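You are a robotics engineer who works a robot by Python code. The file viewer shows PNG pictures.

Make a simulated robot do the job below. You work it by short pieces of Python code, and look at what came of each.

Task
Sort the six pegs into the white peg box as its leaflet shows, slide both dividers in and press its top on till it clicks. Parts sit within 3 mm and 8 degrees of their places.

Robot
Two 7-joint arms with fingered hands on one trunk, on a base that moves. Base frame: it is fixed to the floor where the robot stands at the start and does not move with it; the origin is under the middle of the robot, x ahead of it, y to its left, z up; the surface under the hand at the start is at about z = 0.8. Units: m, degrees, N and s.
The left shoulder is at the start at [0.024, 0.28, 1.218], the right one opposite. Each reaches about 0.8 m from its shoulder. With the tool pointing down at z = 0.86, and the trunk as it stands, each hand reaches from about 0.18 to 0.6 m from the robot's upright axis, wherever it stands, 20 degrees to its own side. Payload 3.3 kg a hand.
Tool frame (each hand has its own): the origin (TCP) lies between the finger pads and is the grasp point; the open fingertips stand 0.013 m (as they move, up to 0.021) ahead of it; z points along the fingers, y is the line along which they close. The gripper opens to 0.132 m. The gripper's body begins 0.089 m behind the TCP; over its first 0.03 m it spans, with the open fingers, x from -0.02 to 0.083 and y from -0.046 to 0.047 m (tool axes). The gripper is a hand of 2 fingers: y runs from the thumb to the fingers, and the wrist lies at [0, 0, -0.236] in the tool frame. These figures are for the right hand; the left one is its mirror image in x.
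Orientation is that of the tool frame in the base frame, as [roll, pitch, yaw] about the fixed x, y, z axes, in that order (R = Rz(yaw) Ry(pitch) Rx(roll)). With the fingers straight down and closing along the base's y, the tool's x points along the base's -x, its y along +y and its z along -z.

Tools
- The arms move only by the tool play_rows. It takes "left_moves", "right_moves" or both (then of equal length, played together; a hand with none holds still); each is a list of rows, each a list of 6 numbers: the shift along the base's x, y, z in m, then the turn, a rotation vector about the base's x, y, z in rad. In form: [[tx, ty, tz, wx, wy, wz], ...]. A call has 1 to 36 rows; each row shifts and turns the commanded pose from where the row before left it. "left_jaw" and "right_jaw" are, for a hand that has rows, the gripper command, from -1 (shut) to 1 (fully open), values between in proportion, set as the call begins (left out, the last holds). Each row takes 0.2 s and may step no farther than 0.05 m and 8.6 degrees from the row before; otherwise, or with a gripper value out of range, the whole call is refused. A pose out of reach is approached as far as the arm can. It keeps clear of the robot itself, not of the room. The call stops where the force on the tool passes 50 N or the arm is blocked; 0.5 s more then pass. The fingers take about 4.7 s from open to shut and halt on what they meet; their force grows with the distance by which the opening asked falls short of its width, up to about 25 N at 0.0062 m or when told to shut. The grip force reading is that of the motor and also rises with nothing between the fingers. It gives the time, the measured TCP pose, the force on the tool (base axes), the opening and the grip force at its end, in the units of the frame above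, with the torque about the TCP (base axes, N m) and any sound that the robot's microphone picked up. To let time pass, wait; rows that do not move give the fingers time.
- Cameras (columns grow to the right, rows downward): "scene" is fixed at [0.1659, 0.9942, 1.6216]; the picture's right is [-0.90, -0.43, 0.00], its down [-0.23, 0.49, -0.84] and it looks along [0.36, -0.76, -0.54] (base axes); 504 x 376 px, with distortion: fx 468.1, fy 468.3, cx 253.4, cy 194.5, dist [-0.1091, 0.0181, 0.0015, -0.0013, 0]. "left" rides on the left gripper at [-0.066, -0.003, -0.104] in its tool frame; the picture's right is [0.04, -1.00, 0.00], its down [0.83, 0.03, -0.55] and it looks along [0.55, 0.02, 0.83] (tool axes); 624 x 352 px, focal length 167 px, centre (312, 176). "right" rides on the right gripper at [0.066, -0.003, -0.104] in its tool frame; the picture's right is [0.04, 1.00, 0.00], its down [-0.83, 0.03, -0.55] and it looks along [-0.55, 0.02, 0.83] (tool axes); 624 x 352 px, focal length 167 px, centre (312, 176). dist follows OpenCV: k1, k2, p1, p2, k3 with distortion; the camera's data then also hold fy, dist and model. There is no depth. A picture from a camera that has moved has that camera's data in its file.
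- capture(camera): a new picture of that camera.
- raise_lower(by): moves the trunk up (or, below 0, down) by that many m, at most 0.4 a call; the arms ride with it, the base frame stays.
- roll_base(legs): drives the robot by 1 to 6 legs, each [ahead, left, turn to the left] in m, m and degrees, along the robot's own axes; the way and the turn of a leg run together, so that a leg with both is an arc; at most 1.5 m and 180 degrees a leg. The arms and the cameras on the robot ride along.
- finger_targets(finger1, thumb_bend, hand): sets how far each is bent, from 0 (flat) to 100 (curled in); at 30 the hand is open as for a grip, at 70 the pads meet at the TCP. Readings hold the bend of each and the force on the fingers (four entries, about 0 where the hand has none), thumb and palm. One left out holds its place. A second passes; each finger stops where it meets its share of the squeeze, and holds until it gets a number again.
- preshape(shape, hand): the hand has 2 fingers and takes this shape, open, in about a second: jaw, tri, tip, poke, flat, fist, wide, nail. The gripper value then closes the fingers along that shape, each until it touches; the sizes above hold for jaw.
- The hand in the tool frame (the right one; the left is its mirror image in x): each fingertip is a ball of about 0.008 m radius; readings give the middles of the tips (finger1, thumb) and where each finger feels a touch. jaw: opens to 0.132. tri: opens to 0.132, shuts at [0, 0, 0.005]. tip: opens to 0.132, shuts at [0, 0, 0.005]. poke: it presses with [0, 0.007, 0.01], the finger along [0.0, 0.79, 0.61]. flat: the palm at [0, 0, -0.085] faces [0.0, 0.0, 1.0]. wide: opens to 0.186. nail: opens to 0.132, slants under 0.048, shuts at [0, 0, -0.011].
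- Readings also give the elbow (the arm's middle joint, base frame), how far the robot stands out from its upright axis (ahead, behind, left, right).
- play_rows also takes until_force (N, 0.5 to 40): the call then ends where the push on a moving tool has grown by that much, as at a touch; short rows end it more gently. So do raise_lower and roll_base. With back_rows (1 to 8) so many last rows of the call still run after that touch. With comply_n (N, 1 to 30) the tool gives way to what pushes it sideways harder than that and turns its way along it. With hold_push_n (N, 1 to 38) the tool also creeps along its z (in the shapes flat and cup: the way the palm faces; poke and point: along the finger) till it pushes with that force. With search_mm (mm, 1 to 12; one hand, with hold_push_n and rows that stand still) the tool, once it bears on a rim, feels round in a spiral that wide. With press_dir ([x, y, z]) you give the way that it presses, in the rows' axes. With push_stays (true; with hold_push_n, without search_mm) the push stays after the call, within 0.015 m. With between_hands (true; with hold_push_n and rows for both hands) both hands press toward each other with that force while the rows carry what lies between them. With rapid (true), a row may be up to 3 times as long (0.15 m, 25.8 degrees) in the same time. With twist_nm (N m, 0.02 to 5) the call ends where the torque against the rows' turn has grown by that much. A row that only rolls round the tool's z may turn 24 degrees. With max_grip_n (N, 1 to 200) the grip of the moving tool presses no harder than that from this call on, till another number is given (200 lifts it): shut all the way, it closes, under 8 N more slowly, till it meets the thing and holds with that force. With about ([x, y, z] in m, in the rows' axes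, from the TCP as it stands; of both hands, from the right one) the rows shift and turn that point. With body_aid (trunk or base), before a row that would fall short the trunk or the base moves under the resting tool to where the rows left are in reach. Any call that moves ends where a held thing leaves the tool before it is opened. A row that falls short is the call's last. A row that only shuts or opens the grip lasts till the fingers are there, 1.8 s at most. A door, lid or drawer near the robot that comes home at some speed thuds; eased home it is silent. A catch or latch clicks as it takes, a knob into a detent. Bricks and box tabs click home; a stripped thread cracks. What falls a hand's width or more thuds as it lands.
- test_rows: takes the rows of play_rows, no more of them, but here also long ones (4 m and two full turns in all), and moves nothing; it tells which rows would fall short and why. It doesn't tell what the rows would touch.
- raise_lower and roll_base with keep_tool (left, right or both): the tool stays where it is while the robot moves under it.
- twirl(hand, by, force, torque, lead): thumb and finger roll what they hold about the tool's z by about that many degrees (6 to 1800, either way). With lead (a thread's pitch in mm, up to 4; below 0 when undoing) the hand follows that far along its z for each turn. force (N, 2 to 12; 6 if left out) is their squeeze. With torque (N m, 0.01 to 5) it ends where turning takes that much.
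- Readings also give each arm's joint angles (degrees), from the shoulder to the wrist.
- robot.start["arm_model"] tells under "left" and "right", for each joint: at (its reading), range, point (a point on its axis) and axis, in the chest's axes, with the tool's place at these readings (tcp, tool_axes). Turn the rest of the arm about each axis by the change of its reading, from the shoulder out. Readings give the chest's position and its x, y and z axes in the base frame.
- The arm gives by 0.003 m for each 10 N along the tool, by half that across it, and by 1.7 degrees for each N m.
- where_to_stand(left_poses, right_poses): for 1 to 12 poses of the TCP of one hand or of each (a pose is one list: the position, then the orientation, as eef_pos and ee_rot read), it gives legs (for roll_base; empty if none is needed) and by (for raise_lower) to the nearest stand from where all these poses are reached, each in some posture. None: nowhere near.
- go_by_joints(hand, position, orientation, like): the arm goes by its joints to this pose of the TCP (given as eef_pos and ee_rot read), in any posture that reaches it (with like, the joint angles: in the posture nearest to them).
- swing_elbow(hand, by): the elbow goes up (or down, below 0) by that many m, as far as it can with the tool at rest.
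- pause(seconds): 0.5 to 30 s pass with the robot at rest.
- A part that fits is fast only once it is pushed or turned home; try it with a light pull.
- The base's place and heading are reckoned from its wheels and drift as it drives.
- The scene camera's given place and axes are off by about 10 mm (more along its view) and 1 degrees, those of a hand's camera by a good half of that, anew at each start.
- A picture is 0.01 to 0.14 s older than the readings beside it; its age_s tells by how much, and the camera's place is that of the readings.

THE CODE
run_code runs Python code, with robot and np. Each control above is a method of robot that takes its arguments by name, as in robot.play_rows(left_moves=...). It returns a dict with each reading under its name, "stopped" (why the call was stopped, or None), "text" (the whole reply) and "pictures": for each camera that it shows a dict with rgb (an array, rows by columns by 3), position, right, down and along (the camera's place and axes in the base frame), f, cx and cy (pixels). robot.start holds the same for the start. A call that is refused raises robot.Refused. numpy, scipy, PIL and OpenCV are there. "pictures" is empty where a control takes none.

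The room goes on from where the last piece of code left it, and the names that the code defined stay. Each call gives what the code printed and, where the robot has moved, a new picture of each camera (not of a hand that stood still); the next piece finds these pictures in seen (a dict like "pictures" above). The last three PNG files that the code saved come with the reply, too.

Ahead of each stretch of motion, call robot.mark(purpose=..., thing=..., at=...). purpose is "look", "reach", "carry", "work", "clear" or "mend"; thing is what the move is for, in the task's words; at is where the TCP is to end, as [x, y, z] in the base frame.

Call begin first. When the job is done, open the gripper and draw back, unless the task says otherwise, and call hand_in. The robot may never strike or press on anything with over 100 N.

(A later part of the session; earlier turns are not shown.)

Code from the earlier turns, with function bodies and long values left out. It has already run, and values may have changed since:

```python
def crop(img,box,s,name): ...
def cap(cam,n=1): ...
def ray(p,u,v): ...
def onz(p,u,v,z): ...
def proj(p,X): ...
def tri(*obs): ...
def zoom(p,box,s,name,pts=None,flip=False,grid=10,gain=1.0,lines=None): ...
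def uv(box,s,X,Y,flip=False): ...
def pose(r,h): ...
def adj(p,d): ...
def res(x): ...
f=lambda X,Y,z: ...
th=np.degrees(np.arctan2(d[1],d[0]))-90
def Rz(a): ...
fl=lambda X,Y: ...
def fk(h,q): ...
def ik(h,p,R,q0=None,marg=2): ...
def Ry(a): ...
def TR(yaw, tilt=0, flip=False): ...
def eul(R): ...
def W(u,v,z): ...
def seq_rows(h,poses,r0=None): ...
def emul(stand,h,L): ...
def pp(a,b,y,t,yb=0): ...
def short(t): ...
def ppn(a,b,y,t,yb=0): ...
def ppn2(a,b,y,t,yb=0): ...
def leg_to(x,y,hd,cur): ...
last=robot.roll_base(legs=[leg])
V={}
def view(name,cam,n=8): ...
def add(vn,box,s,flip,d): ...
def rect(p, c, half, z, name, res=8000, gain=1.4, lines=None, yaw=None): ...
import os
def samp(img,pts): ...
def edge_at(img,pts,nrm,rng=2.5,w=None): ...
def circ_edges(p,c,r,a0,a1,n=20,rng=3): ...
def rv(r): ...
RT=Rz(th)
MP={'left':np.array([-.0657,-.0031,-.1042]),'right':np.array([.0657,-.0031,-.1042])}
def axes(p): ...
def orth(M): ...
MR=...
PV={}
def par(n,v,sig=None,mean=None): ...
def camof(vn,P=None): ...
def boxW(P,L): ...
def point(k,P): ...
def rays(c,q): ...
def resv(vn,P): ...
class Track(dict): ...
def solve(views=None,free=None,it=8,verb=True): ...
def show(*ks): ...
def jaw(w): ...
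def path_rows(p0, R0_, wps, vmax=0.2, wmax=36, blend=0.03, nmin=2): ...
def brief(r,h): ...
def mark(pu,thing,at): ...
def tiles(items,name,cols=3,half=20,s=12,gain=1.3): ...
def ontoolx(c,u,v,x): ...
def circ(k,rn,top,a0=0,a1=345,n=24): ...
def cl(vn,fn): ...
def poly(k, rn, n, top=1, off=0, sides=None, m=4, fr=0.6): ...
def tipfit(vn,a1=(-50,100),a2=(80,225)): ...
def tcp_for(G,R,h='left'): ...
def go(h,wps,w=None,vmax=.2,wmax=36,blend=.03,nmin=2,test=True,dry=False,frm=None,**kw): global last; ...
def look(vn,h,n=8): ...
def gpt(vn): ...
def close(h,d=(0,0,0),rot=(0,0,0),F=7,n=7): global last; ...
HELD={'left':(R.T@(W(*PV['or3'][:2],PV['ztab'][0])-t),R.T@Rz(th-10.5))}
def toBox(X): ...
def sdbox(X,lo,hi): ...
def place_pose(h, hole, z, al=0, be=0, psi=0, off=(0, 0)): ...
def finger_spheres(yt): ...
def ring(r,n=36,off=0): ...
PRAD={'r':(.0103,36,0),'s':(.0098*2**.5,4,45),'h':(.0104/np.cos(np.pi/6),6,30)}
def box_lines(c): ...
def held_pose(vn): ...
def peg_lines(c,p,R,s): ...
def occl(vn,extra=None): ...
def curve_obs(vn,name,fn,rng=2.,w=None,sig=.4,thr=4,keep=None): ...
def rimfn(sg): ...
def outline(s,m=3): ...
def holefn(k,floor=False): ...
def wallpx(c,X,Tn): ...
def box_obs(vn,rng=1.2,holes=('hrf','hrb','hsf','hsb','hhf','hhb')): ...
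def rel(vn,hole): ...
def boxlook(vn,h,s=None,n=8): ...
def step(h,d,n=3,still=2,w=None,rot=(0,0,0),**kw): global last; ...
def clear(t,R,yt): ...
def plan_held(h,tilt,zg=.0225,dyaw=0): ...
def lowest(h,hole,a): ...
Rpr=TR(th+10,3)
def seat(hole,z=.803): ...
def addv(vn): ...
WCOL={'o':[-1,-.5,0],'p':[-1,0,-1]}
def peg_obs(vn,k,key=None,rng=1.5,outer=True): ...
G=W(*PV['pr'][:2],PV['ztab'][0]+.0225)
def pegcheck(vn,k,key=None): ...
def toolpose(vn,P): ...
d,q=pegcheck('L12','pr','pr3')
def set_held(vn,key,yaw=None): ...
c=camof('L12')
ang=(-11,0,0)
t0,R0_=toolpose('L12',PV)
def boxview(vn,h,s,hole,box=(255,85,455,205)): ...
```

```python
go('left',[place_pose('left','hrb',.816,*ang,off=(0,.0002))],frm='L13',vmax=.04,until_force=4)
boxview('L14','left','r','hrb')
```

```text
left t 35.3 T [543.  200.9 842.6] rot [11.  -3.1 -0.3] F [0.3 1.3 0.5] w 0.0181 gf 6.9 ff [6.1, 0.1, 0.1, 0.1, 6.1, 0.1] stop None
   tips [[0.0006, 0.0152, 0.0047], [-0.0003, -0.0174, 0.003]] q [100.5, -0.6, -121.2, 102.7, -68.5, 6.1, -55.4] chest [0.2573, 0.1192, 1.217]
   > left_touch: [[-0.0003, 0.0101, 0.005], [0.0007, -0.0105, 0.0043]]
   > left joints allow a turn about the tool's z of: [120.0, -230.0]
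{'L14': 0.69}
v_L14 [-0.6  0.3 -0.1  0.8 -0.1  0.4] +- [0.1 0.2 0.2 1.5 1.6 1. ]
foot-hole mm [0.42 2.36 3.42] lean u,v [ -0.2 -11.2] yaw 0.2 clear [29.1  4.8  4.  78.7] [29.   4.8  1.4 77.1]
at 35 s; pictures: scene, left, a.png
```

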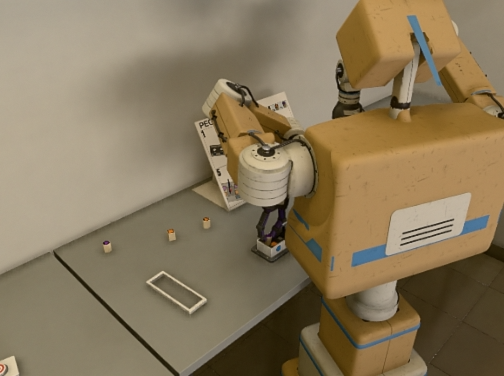

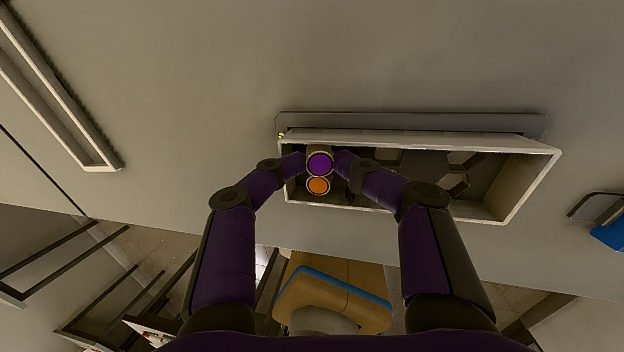

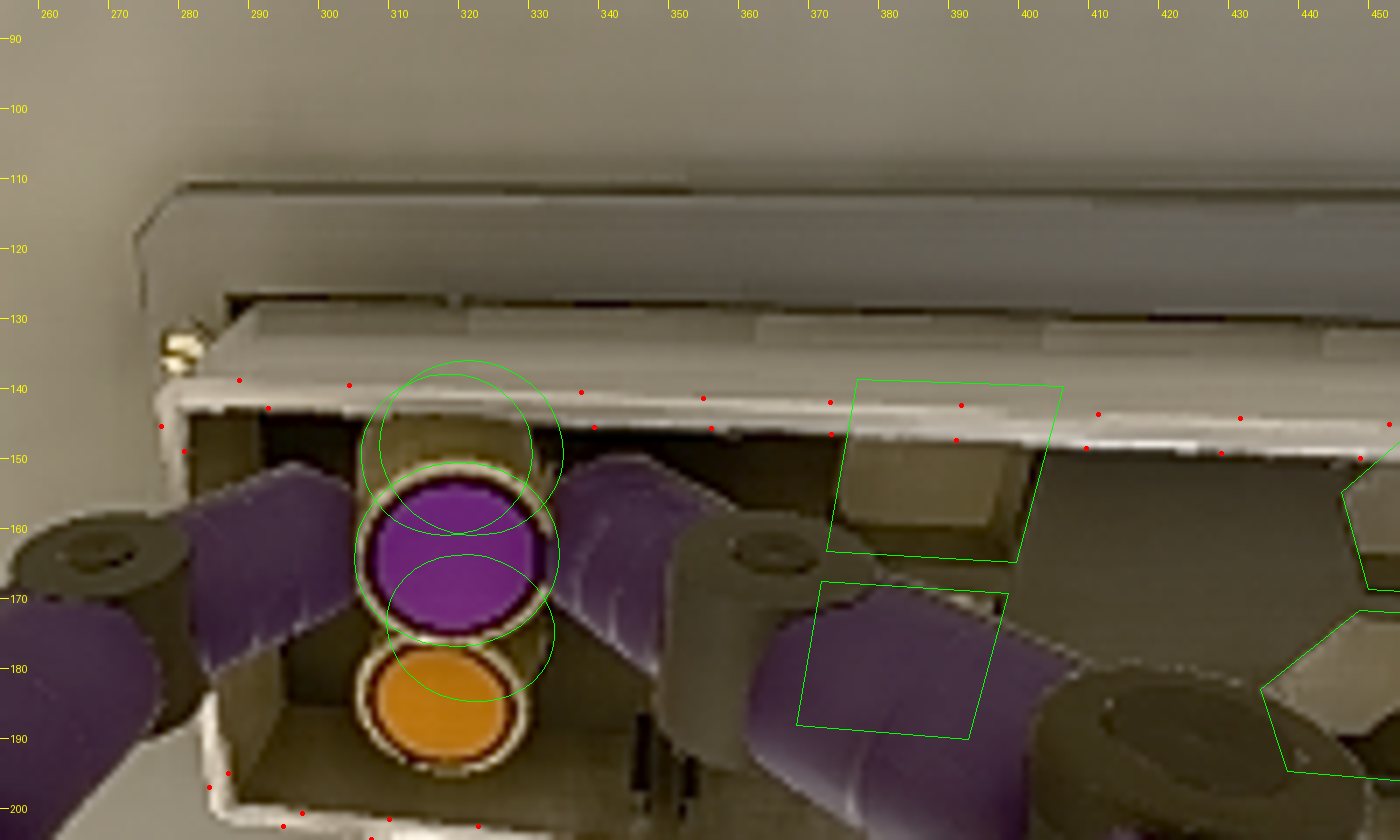

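```python
step('left',(-.3,-1.7,-.3),n=1,still=0)
boxview('L15','left','r','hrb')
```

```text
left t 35.8 T [542.  201.4 842.1] rot [11.  -3.1 -0.3] F [ 0.4 -0.6  0. ] w 0.0181 gf 7.2 ff [6.2, 0.1, 0.1, 0.0, 6.2, 0.1] stop None
   tips [[0.0006, 0.0152, 0.0047], [-0.0003, -0.0174, 0.003]] q [100.4, -0.8, -121.2, 102.6, -68.6, 6.2, -55.4] chest [0.2573, 0.1192, 1.217]
   > left_touch: [[-0.0004, 0.01, 0.005], [0.0001, -0.0107, 0.0039]]
   > left joints allow a turn about the tool's z of: [120.0, -230.0]
{'L15': 0.59}
v_L15 [-1.  -0.5 -0.3 -0.8 -1.3  0.2] +- [0.1 0.2 0.2 1.5 1.6 1. ]
foot-hole mm [0.11 0.72 3.53] lean u,v [ -0.2 -11.2] yaw 0.1 clear [28.8  5.2  5.4 77.3] [28.7  5.2  2.9 75.7]
at 36 s; pictures: scene, a.png
```

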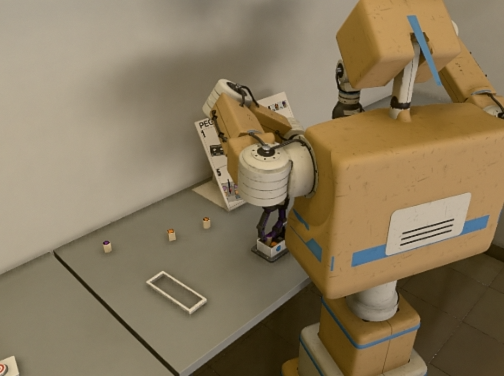

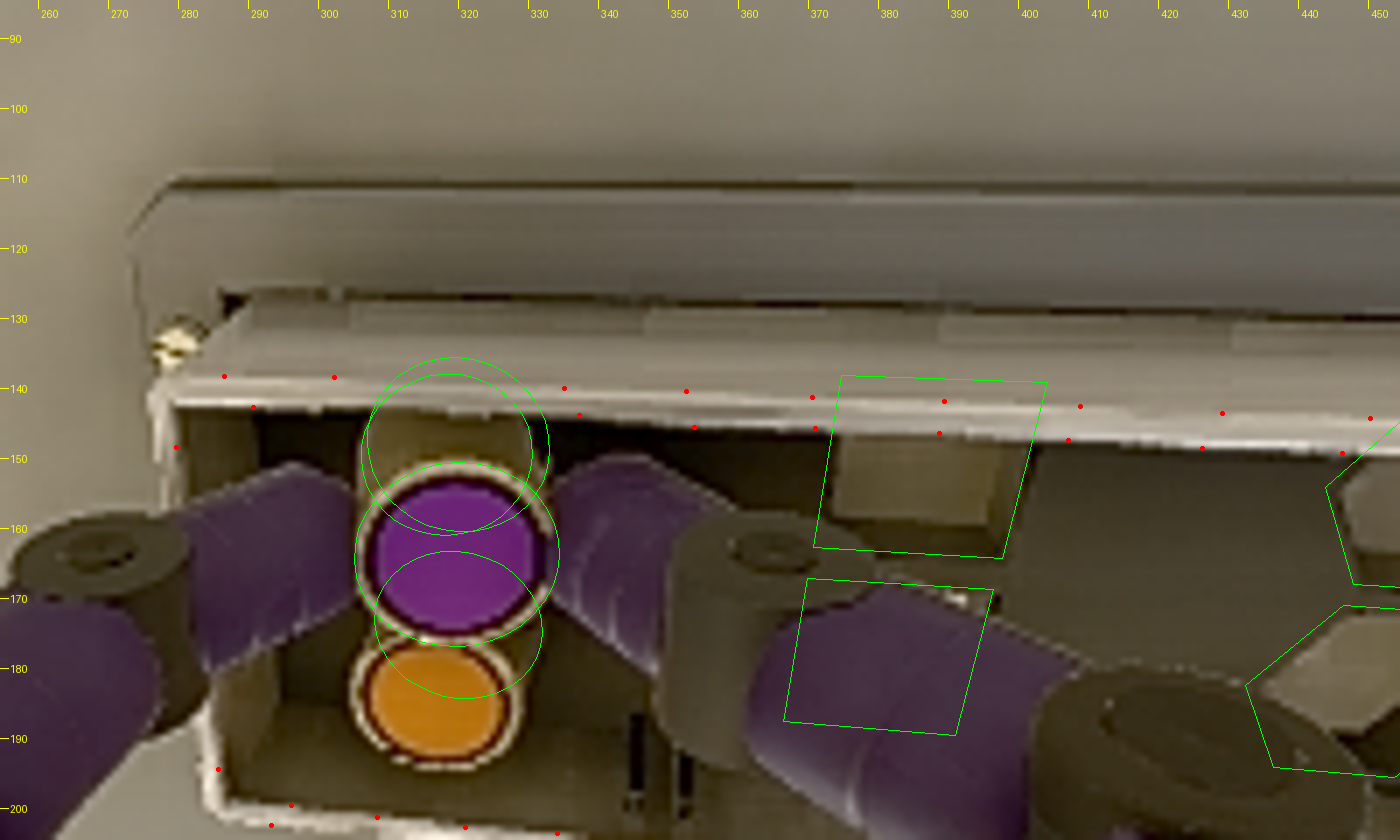

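```python
step('left',(-.1,-.35,-5.8),n=3,still=0,until_force=3)
boxview('L16','left','r','hrb')
p,_=held_pose('L16'); d=(toBox(p)-toBox(point('hrb',PV)))[0]*1000
if last['stopped'] is None and np.hypot(d[0],d[1]-.3)<.9 and d[2]<-1:
    mark('clear','purple round peg',np.array(last['left_eef_pos'])+[0,0,.025])
    step('left',(0,0,0),n=1,still=2,w=.0235)
    q=boxlook('L17','left','r'); c=camof('L17')
    zoom(V['L17'],(255,95,455,215),7,'b.png',lines=peg_lines(c,*seat('hrb'))[1:]+peg_lines(c,*seat('hrf'))[1:],gain=1.6)
```

```text
left t 36.8 T [542.5 200.6 836.9] rot [11.  -3.1 -0.3] F [ 0.3  0.1 -0.6] w 0.0181 gf 6.8 ff [6.1, 0.0, 0.0, 0.1, 6.0, 0.0] stop None
   tips [[0.0006, 0.0152, 0.0047], [-0.0003, -0.0174, 0.003]] q [99.6, -1.2, -121.7, 101.7, -68.2, 5.6, -55.8] chest [0.2573, 0.1192, 1.217]
   > left_touch: [[0.0003, 0.0087, 0.0046], [0.0003, -0.0105, 0.0042]]
   > left joints allow a turn about the tool's z of: [120.0, -230.0]
{'L16': 0.81}
v_L16 [-1.2 -0.1 -0.9 -1.1 -1.9 -1. ] +- [0.1 0.2 0.2 1.4 1.5 1. ]
foot-hole mm [ 0.58  0.26 -2.14] lean u,v [ -0.2 -11.2] yaw 0.2 clear [28.2  4.7  3.2 74.4] [28.1  4.6  0.8 72.8]
left t 38.0 T [542.1 200.5 836.9] rot [11.  -3.1 -0.3] F [-0.2 -0.4  0.5] w 0.0239 gf 0.0 ff [0.0, 0.1, 0.0, 0.0, 0.0, 0.1] stop None
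   tips [[0.0001, 0.0192, 0.0053], [0.0001, -0.0194, 0.0037]] q [99.6, -1.2, -121.7, 101.7, -68.2, 5.6, -55.8] chest [0.2573, 0.1192, 1.217]
   > left_mean force: [0.26, -0.03, 0.11]
   > right_mean force: [0.08, 0.0, -0.28]
   > left joints allow a turn about the tool's z of: [120.0, -230.0]
{'L17': 0.7}
v_L17 [-1.2 -0.1 -1.  -2.  -1.7 -1.9] +- [0.1 0.1 0.2 1.4 1.5 1. ]
at 38 s; pictures: scene, left, a.png, b.png
```

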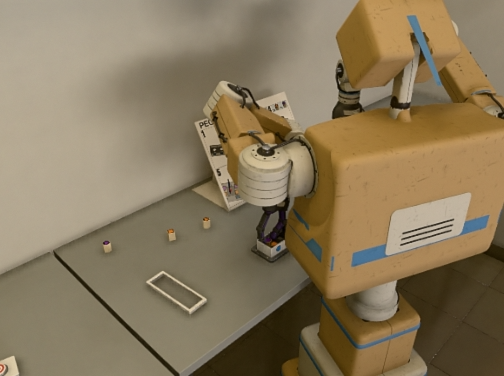

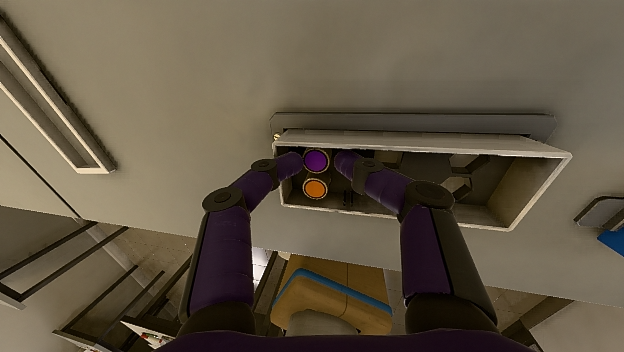

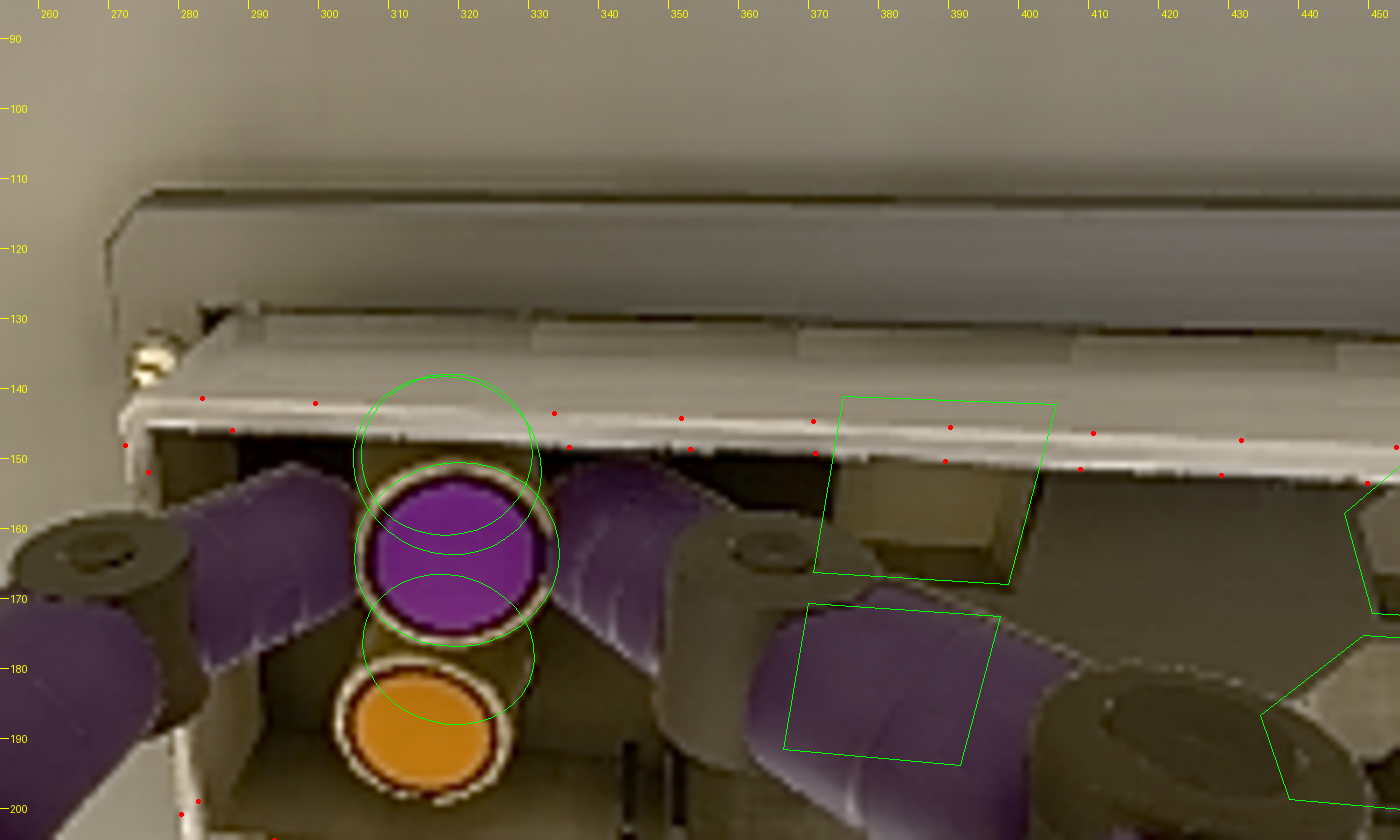

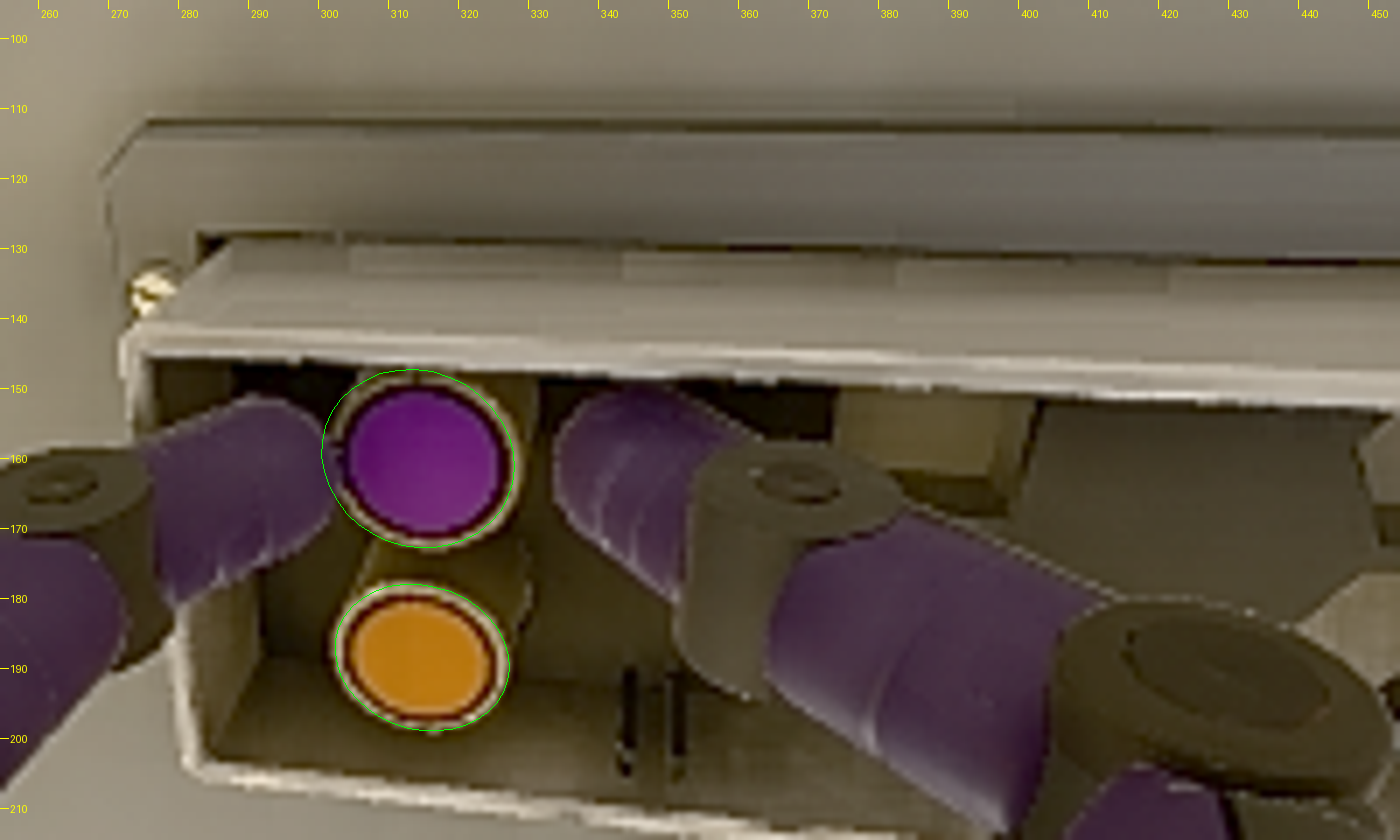

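```python
def go(h,wps,w=None,vmax=.2,wmax=36,blend=.03,nmin=2,test=True,dry=False,frm=None,still=0,**kw):
    global last
    p,R=pose(last,h) if frm is None else (toolpose(frm,PV) if isinstance(frm,str) else frm)
    rows=path_rows(p,R,wps,vmax,wmax,blend,nmin)+[[0]*6]*still
    assert len(rows)<=36,len(rows)
    if test or dry:
        t=robot.test_rows(**{h+'_moves':rows})['text']
        if dry: print(len(rows),t.split('\n')[0]); return t.startswith('every')
        if not t.startswith('every'): raise RuntimeError(t)
    a={h+'_moves':rows}
    if w is not None: a[h+'_jaw']=jaw(w)
    last=robot.play_rows(**a,**kw); brief(last,h); return last
t,R=toolpose('L17',PV)
Rg=TR(th+np.degrees(PV['os'][2]),0); G=W(*PV['os'][:2],.8222); plan_held('left',0)
print(lowest('left','hsf',(0,0,0)))
up=(t+RT@[0,-.004,.025],R)
if go('left',[up,(W(.6,.25,.885),TR(th-5,0)),(tcp_for(G+[0,0,.055],Rg),Rg),(tcp_for(G,Rg),Rg),(tcp_for(G+[0,0,.055],Rg),Rg),place_pose('left','hsf',.86),place_pose('left','hsf',.804)],dry=True):
    go('left',[up],frm='L17',vmax=.08,test=False)
    mark('reach','orange square peg',tcp_for(G,Rg))
    go('left',[(W(.6,.25,.885),TR(th-5,0)),(tcp_for(G+RT@[-.008,-.005,.052],Rg),Rg),(tcp_for(G+[0,0,.02],Rg),Rg)],w=.034,frm=up,test=False,still=1,vmax=.18)
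    look('L18','left'); c=camof('L18')
    def stand_lines(c,k,key=None):
        key=key or k; return peg_lines(c,W(*PV[key][:2],PV['ztab'][0]),RT@rv([0,0,PV[key][2]]),k[1])
    zoom(V['L18'],(275,115,365,190),12,'a.png',lines=stand_lines(c,'os'),gain=1.3)
```

```text
[(0.8023, array([ 2.6, 28.7, 36. , 39.5])), (0.8023, array([ 2.6, 28.7, 34.2, 38. ]))]
23 every row is in reach
left t 39.1 T [542.4 195.2 862.9] rot [10.9 -3.1 -0.3] F [ 0.7  0.  -0.1] w 0.0246 gf 0.1 ff [0.0, 0.0, 0.0, 0.1, 0.1, 0.0] stop None
   tips [[0.0, 0.0192, 0.0049], [-0.0002, -0.0197, 0.004]] q [102.9, -0.8, -119.0, 103.4, -70.1, 8.7, -55.0] chest [0.2572, 0.1192, 1.217]
   > left joints allow a turn about the tool's z of: [120.0, -230.0]
left t 42.3 T [776.6 371.8 847.5] rot [ -0.1   0.2 -19.9] F [ 0.3  0.2 -0.4] w 0.0364 gf 0.1 ff [0.0, 0.1, 0.0, 0.0, 0.0, 0.0] stop None
   tips [[-0.0001, 0.0249, 0.004], [0.0004, -0.0252, 0.0035]] q [100.0, 35.8, -128.1, 70.7, -60.7, 17.2, -139.0] chest [0.259, 0.1202, 1.2165]
   > left joints allow a turn about the tool's z of: [40.0, -320.0]
at 42 s; pictures: scene, left, a.png
```

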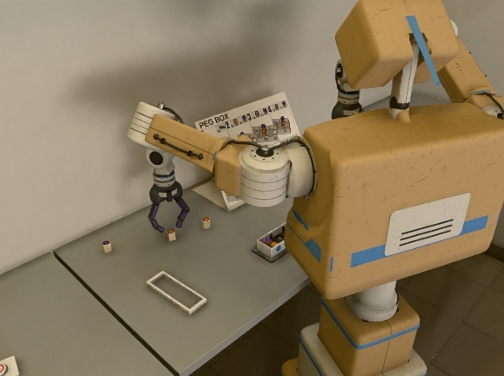

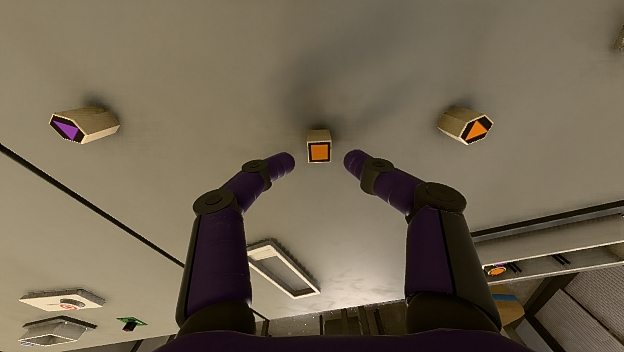

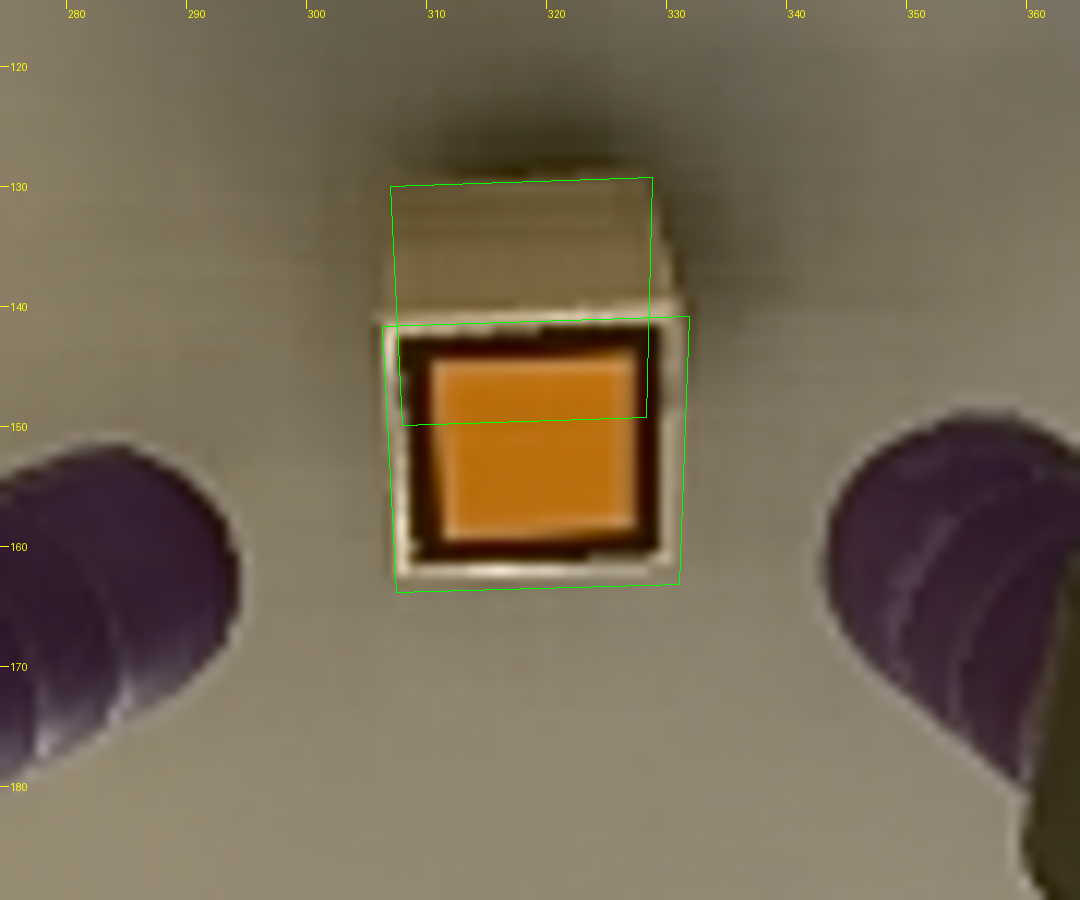

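```python
for it in range(3):
    for k in('os','oh','ph'): peg_obs('L18',k,rng=2 if it==0 else 1.3,outer=it>0)
    solve(['L18'],['v_L18'],it=3,verb=False)
solve(['R0','S0','L1','R1','L2','L3','L4','L6','L7','L8','L10','L13','L14','L18'],it=4)
show('m_left','v_L18','box','rim','plate','ztab','hpeg','os','oh','ph','as','ah')
def grab(h,k,hv,n,Rg,zg=.0222):
    G=W(*PV[k][:2],PV['ztab'][0]+zg)
    go(h,[(tcp_for(G,Rg,h),Rg)],frm=hv,vmax=.06,still=1)
    a=h[0].upper()+str(n); look(a,h); par(k+'2',PV[k]); d,q=pegcheck(a,k,k+'2'); d[2]=(d[2]+zg-.0225)*.5
    if np.linalg.norm(d)>.0025 or len(q)<15: print('not closing'); return
    close(h,d,n=6)
    b=h[0].upper()+str(n+1); look(b,h); par(k+'3',PV[k+'2']); d,q=pegcheck(b,k,k+'3'); set_held(b,k+'3')
    c=camof(b); zoom(V[b],(275,125,365,195),12,'a.png',lines=peg_lines(c,*held_pose(b),k[1]),gain=1.3,flip=h=='right')
Rg=TR(th+np.degrees(PV['os'][2]),0)
grab('left','os','L18',19,Rg,zg=.0215)
```

```text
{'R0': 1.0, 'S0': 0.42, 'L1': 0.74, 'R1': 0.55, 'L2': 0.66, 'L3': 0.62, 'L4': 0.52, 'L6': 0.74, 'L7': 0.86, 'L8': 0.6, 'L10': 0.36, 'L13': 0.6, 'L14': 0.7, 'L18': 0.48}
m_left [ 7.1  6.9  3.1  1.9 -1.  -8.1] +- [0.3 0.2 0.4 0.9 1.3 0.8]
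v_L18 [-0.3  0.3  0.2  0.2 -0.1  0. ] +- [0.3 0.2 0.3 1.4 1.5 1. ]
box [529.9 150.9  -0.3] +- [0.2 0.2 1. ]
rim [ 27.4  81.6 835.9] +- [0.1 0.1 0.5]
plate [ 12.7  53.9 811.4] +- [0.2 0.3 0.7]
ztab [800.] +- [0.6]
hpeg [26.5] +- [0.3]
os [ 776.4  370.8 -333.8] +- [ 0.3  0.3 12.4]
oh [749.7 257.1 117.9] +- [ 0.3  0.3 14.8]
ph [861.9 535.9 288.3] +- [ 0.3  0.5 11.9]
as [9.9] +- [0.1]
ah [10.6] +- [0.1]
left t 43.5 T [777.4 371.5 825.9] rot [ -0.4  -0.2 -19.4] F [-0.9 -0.1 -0.1] w 0.0364 gf 0.1 ff [0.1, 0.0, 0.0, 0.0, 0.1, 0.1] stop None
   tips [[-0.0001, 0.0249, 0.004], [0.0004, -0.0252, 0.0035]] q [96.7, 35.3, -128.1, 68.6, -58.0, 16.4, -139.0] chest [0.259, 0.1201, 1.2165]
   > left joints allow a turn about the tool's z of: [40.0, -330.0]
{'L19': 0.59}
peg-grip mm [-0.96  0.02  1.81] tool [ 0.91 -0.31 -1.81] peg yaw -17.9
left t 45.2 T [775.1 370.9 825.3] rot [ -0.4  -0.2 -19.4] F [ 0.3  0.5 -0.7] w 0.0173 gf 6.8 ff [5.8, 0.1, 0.0, 0.1, 5.9, 0.0] stop None
   tips [[0.0007, 0.0155, 0.0047], [0.0002, -0.0149, 0.0041]] q [96.8, 35.6, -128.0, 69.3, -58.0, 16.0, -138.7] chest [0.259, 0.1202, 1.2165]
   > left_mean force: [-0.06, 0.06, 0.06]
   > left_touch: [[0.0002, 0.0093, 0.0046], [-0.0004, -0.0092, 0.0038]]
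   > right_mean force: [0.02, 0.07, 0.06]
   > left joints allow a turn about the tool's z of: [40.0, -330.0]
{'L20': 0.55}
peg-grip mm [0.72 1.   1.99] tool [-0.35  1.18 -2.  ] peg yaw -19.4
at 45 s; pictures: scene, left, a.png
```

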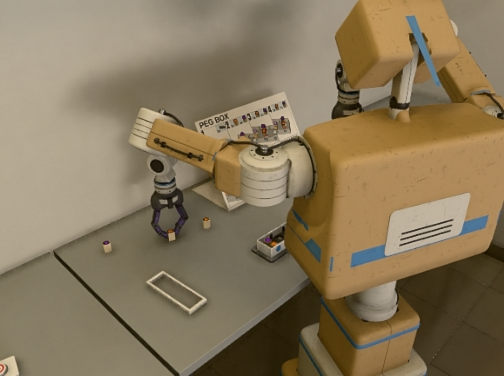

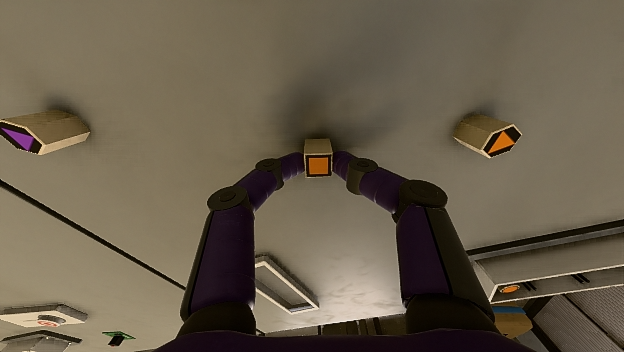

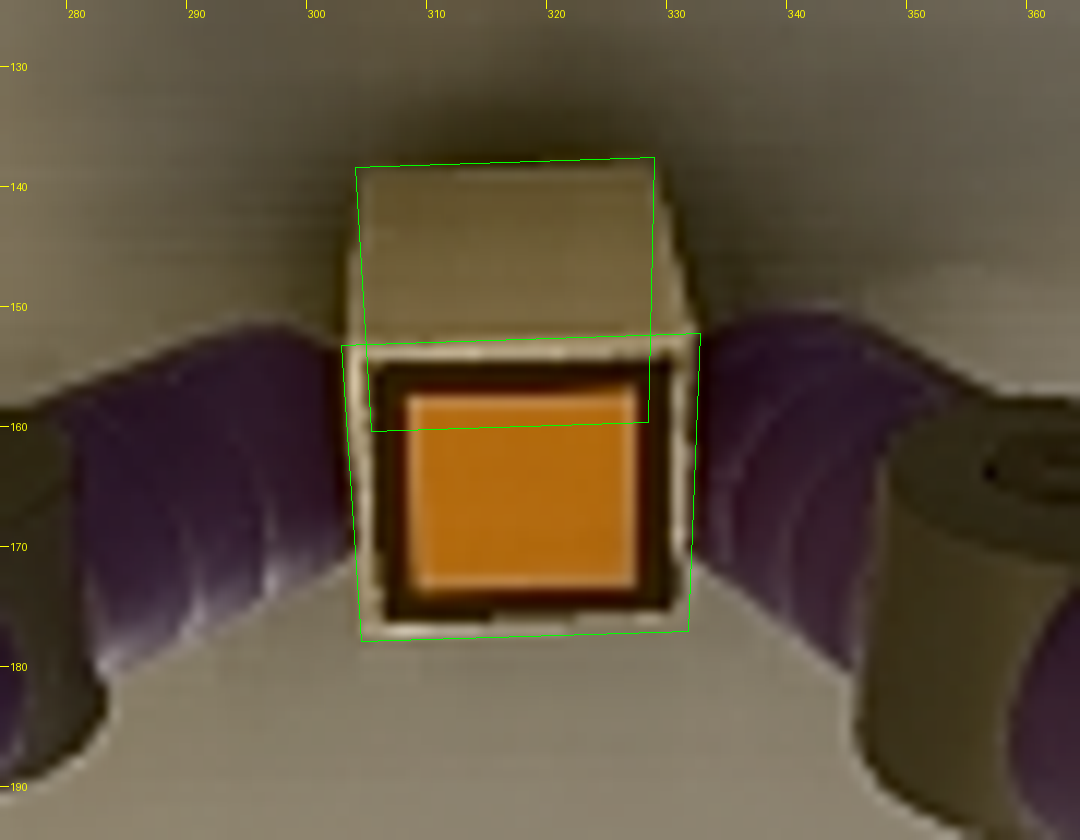

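```python
PRAD['s']=(.0095*2**.5,4,45)
for it in range(3):
    for k in('oh','ph'): peg_obs('L20',k,rng=2.5 if it==0 else 1.3,outer=it>0)
    solve(['L20'],['v_L20','os3'],it=3,verb=False)
show('v_L20','os3'); set_held('L20','os3'); print(HELD['left'][0],eul(HELD['left'][1]))
t0,R0_=toolpose('L20',PV)
mark('carry','orange square peg',place_pose('left','hsf',.804)[0])
go('left',[(t0+RT@[-.004,-.004,.05],R0_),place_pose('left','hsf',.862,off=(.005,.004)),place_pose('left','hsf',.838)],frm='L20',vmax=.16,blend=.025,still=2)
boxview('L21','left','s','hsf',box=(215,85,425,205))
```

```text
v_L20 [ 0.2 -0.4  0.5 -0.3  0.2  0.5] +- [0.2 0.2 0.1 1.5 1.6 0.6]
os3 [ 776.5  371.8 -337.9] +- [ 0.1  0.3 12.9]
[-0.0005  0.001   0.0256] [-179.788    -0.0497 -179.9936]
left t 49.3 T [517.3 150.  863.4] rot [-0.1 -0.1  0.3] F [0.2 0.5 0.6] w 0.0165 gf 6.8 ff [5.6, 0.1, 0.1, 0.0, 5.6, 0.0] stop None
   tips [[0.0007, 0.0155, 0.0047], [0.0002, -0.0149, 0.0041]] q [98.0, 3.3, -110.4, 106.1, -69.0, 0.8, -54.2] chest [0.2573, 0.1197, 1.218]
   > left_mean force: [-0.06, 0.01, 0.1]
   > left_touch: [[-0.0001, 0.0104, 0.0041], [-0.0001, -0.0086, 0.0044]]
   > right_mean force: [0.07, -0.02, 0.12]
   > left joints allow a turn about the tool's z of: [130.0, -230.0]
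{'L21': 0.71}
v_L21 [-0.1 -0.   0.4 -0.3 -0.7  0.8] +- [0.1 0.1 0.1 1.7 1.7 0.9]
foot-hole mm [ 0.32 -0.48 27.48] lean u,v [-0.1 -0.2] yaw 0.2 clear [19.1 37.4 55.8 57.7] [19.1 37.4 53.8 54.8]
at 49 s; pictures: scene, left, a.png
```

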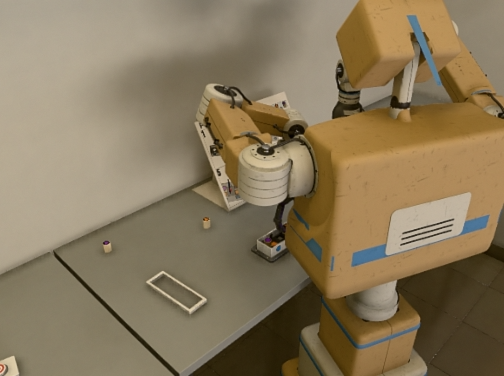

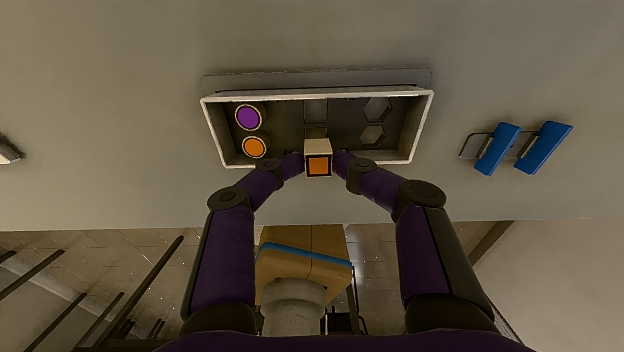

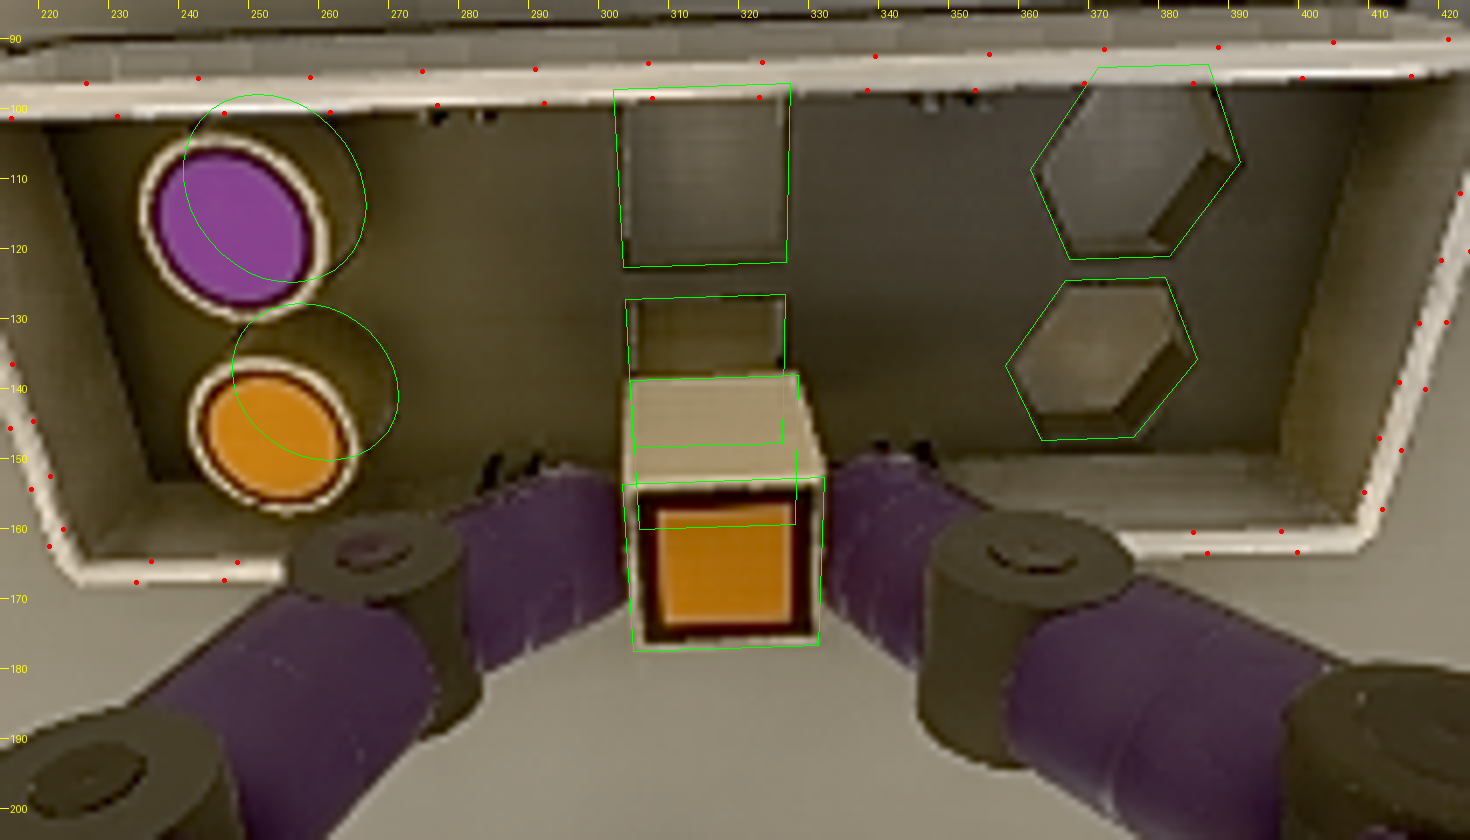

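```python
def foot(vn,hole):
    p,_=held_pose(vn); return (toBox(p)-toBox(point(hole,PV)))[0]*1000
go('left',[place_pose('left','hsf',.8138,off=(0,-.0002))],frm='L21',vmax=.05,still=1)
boxview('L22','left','s','hsf',box=(215,85,425,205))
d=foot('L22','hsf')
if max(abs(d[0]),abs(d[1]+.2))<.6:
    step('left',(-d[0],-d[1]-.2,-7.2-d[2]),n=4,still=0,until_force=3)
    os.rename('a.png','b.png')
    boxview('L23','left','s','hsf',box=(215,85,425,205))
```

```text
left t 50.6 T [516.  149.9 838.7] rot [-0.1 -0.1  0.2] F [-0.2 -0.4 -0.1] w 0.0165 gf 6.6 ff [5.7, 0.0, 0.0, 0.2, 5.7, 0.1] stop None
   tips [[0.0007, 0.0155, 0.0047], [0.0002, -0.0149, 0.0041]] q [94.6, 2.6, -112.8, 103.8, -67.2, -2.2, -56.0] chest [0.2573, 0.1197, 1.218]
   > left_touch: [[0.0004, 0.0103, 0.006], [0.0003, -0.0083, 0.0041]]
   > left joints allow a turn about the tool's z of: [130.0, -230.0]
{'L22': 0.68}
v_L22 [ 0.3 -0.1  1.1 -0.  -0.6  1.4] +- [0.1 0.1 0.1 1.7 1.7 0.9]
foot-hole mm [-0.46  0.42  2.02] lean u,v [-0.  -0.2] yaw 0.2 clear [ 4.  30.7 41.6 44.7] [ 4.  30.7 39.5 42.9]
at 51 s; pictures: scene, left, a.png
```

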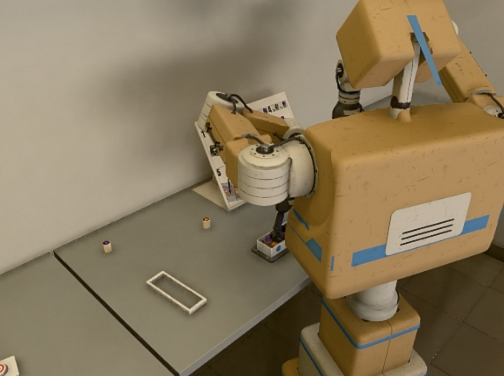

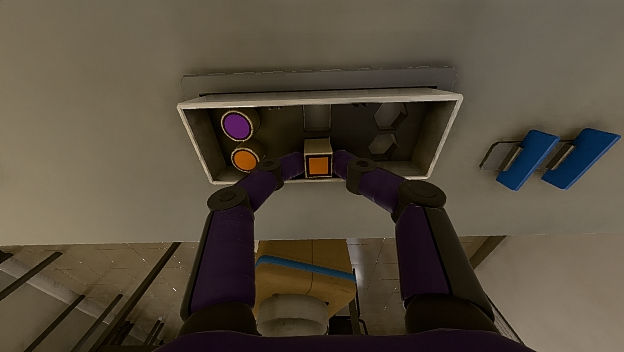

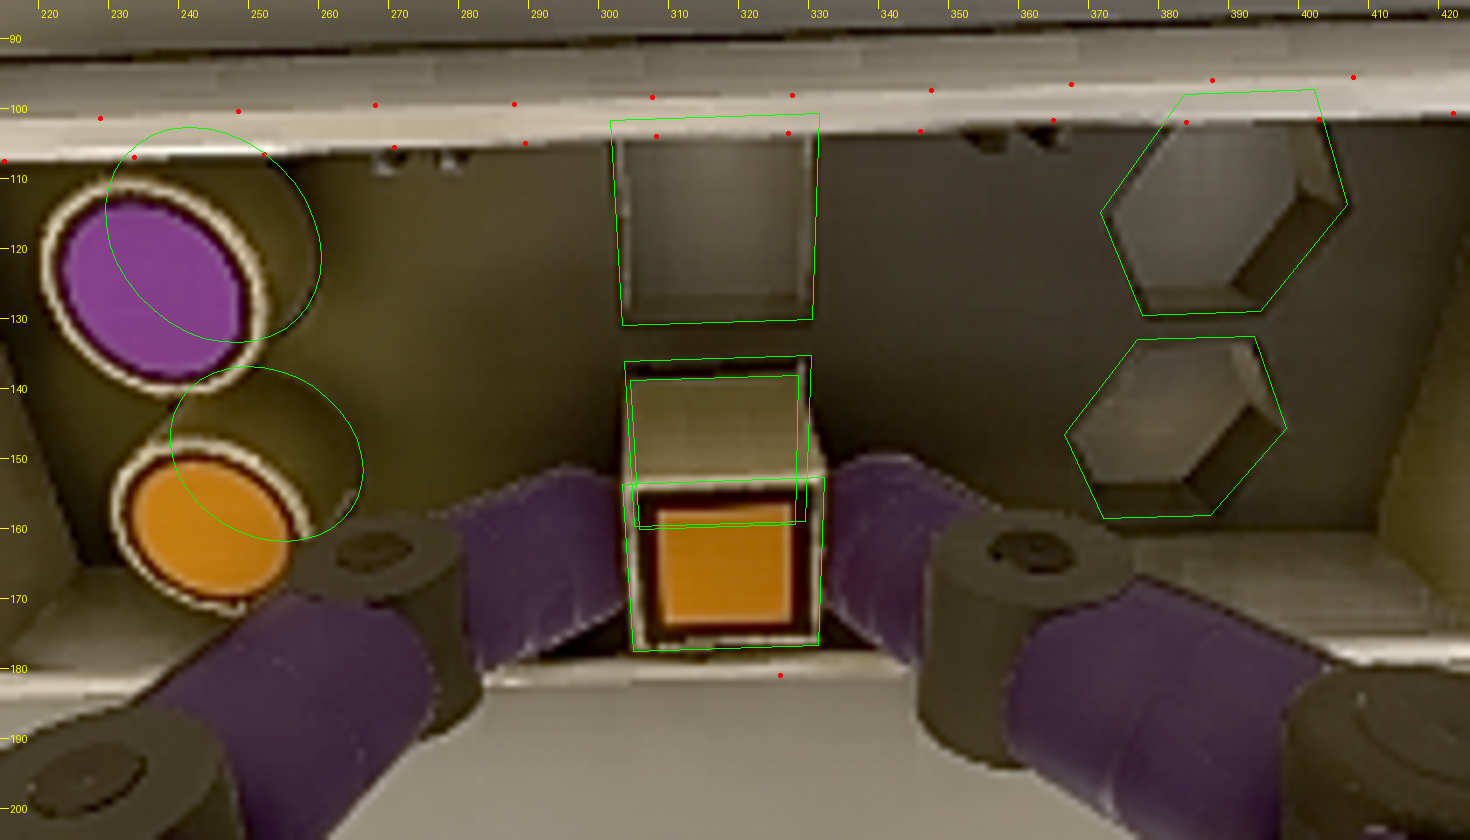

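```python
def insert(h,d,depth,n=3,F=3,rot=(0,0,0)):
    global last
    rows=[list(RT@[-d[0],-d[1],-.3]/1000)+list(RT@np.radians(rot))]+[[0,0,(-depth-d[2]+.3)/1000/n,0,0,0]]*n
    rows=[[float(a) for a in r] for r in rows]
    last=robot.play_rows(**{h+'_moves':rows},until_force=F); brief(last,h)
insert('left',d+[0,.3,0],7.2)
boxview('L23','left','s','hsf',box=(215,85,425,205))
```

```text
left t 51.7 T [517.6 150.2 829.1] rot [-0.1 -0.1  0.2] F [ 0.2 -0.2  0.2] w 0.0165 gf 7.1 ff [5.6, 0.1, 0.0, 0.0, 5.9, 0.0] stop None
   tips [[0.0007, 0.0155, 0.0047], [0.0002, -0.0149, 0.0041]] q [93.4, 2.4, -113.7, 102.6, -66.5, -3.2, -56.9] chest [0.2573, 0.1197, 1.218]
   > left_touch: [[0.0003, 0.0092, 0.0055], [-0.0006, -0.0089, 0.0042]]
   > left joints allow a turn about the tool's z of: [130.0, -230.0]
{'L23': 0.79}
v_L23 [-0.6  0.3  0.8 -0.6 -1.3 -0.3] +- [0.1 0.1 0.1 1.7 1.6 0.8]
foot-hole mm [ 0.33  0.35 -7.4 ] lean u,v [-0.1 -0.3] yaw 0.2 clear [ 2.6 28.5 37.2 39.1] [ 2.6 28.5 35.4 37.5]
at 52 s; pictures: scene, left, a.png
```

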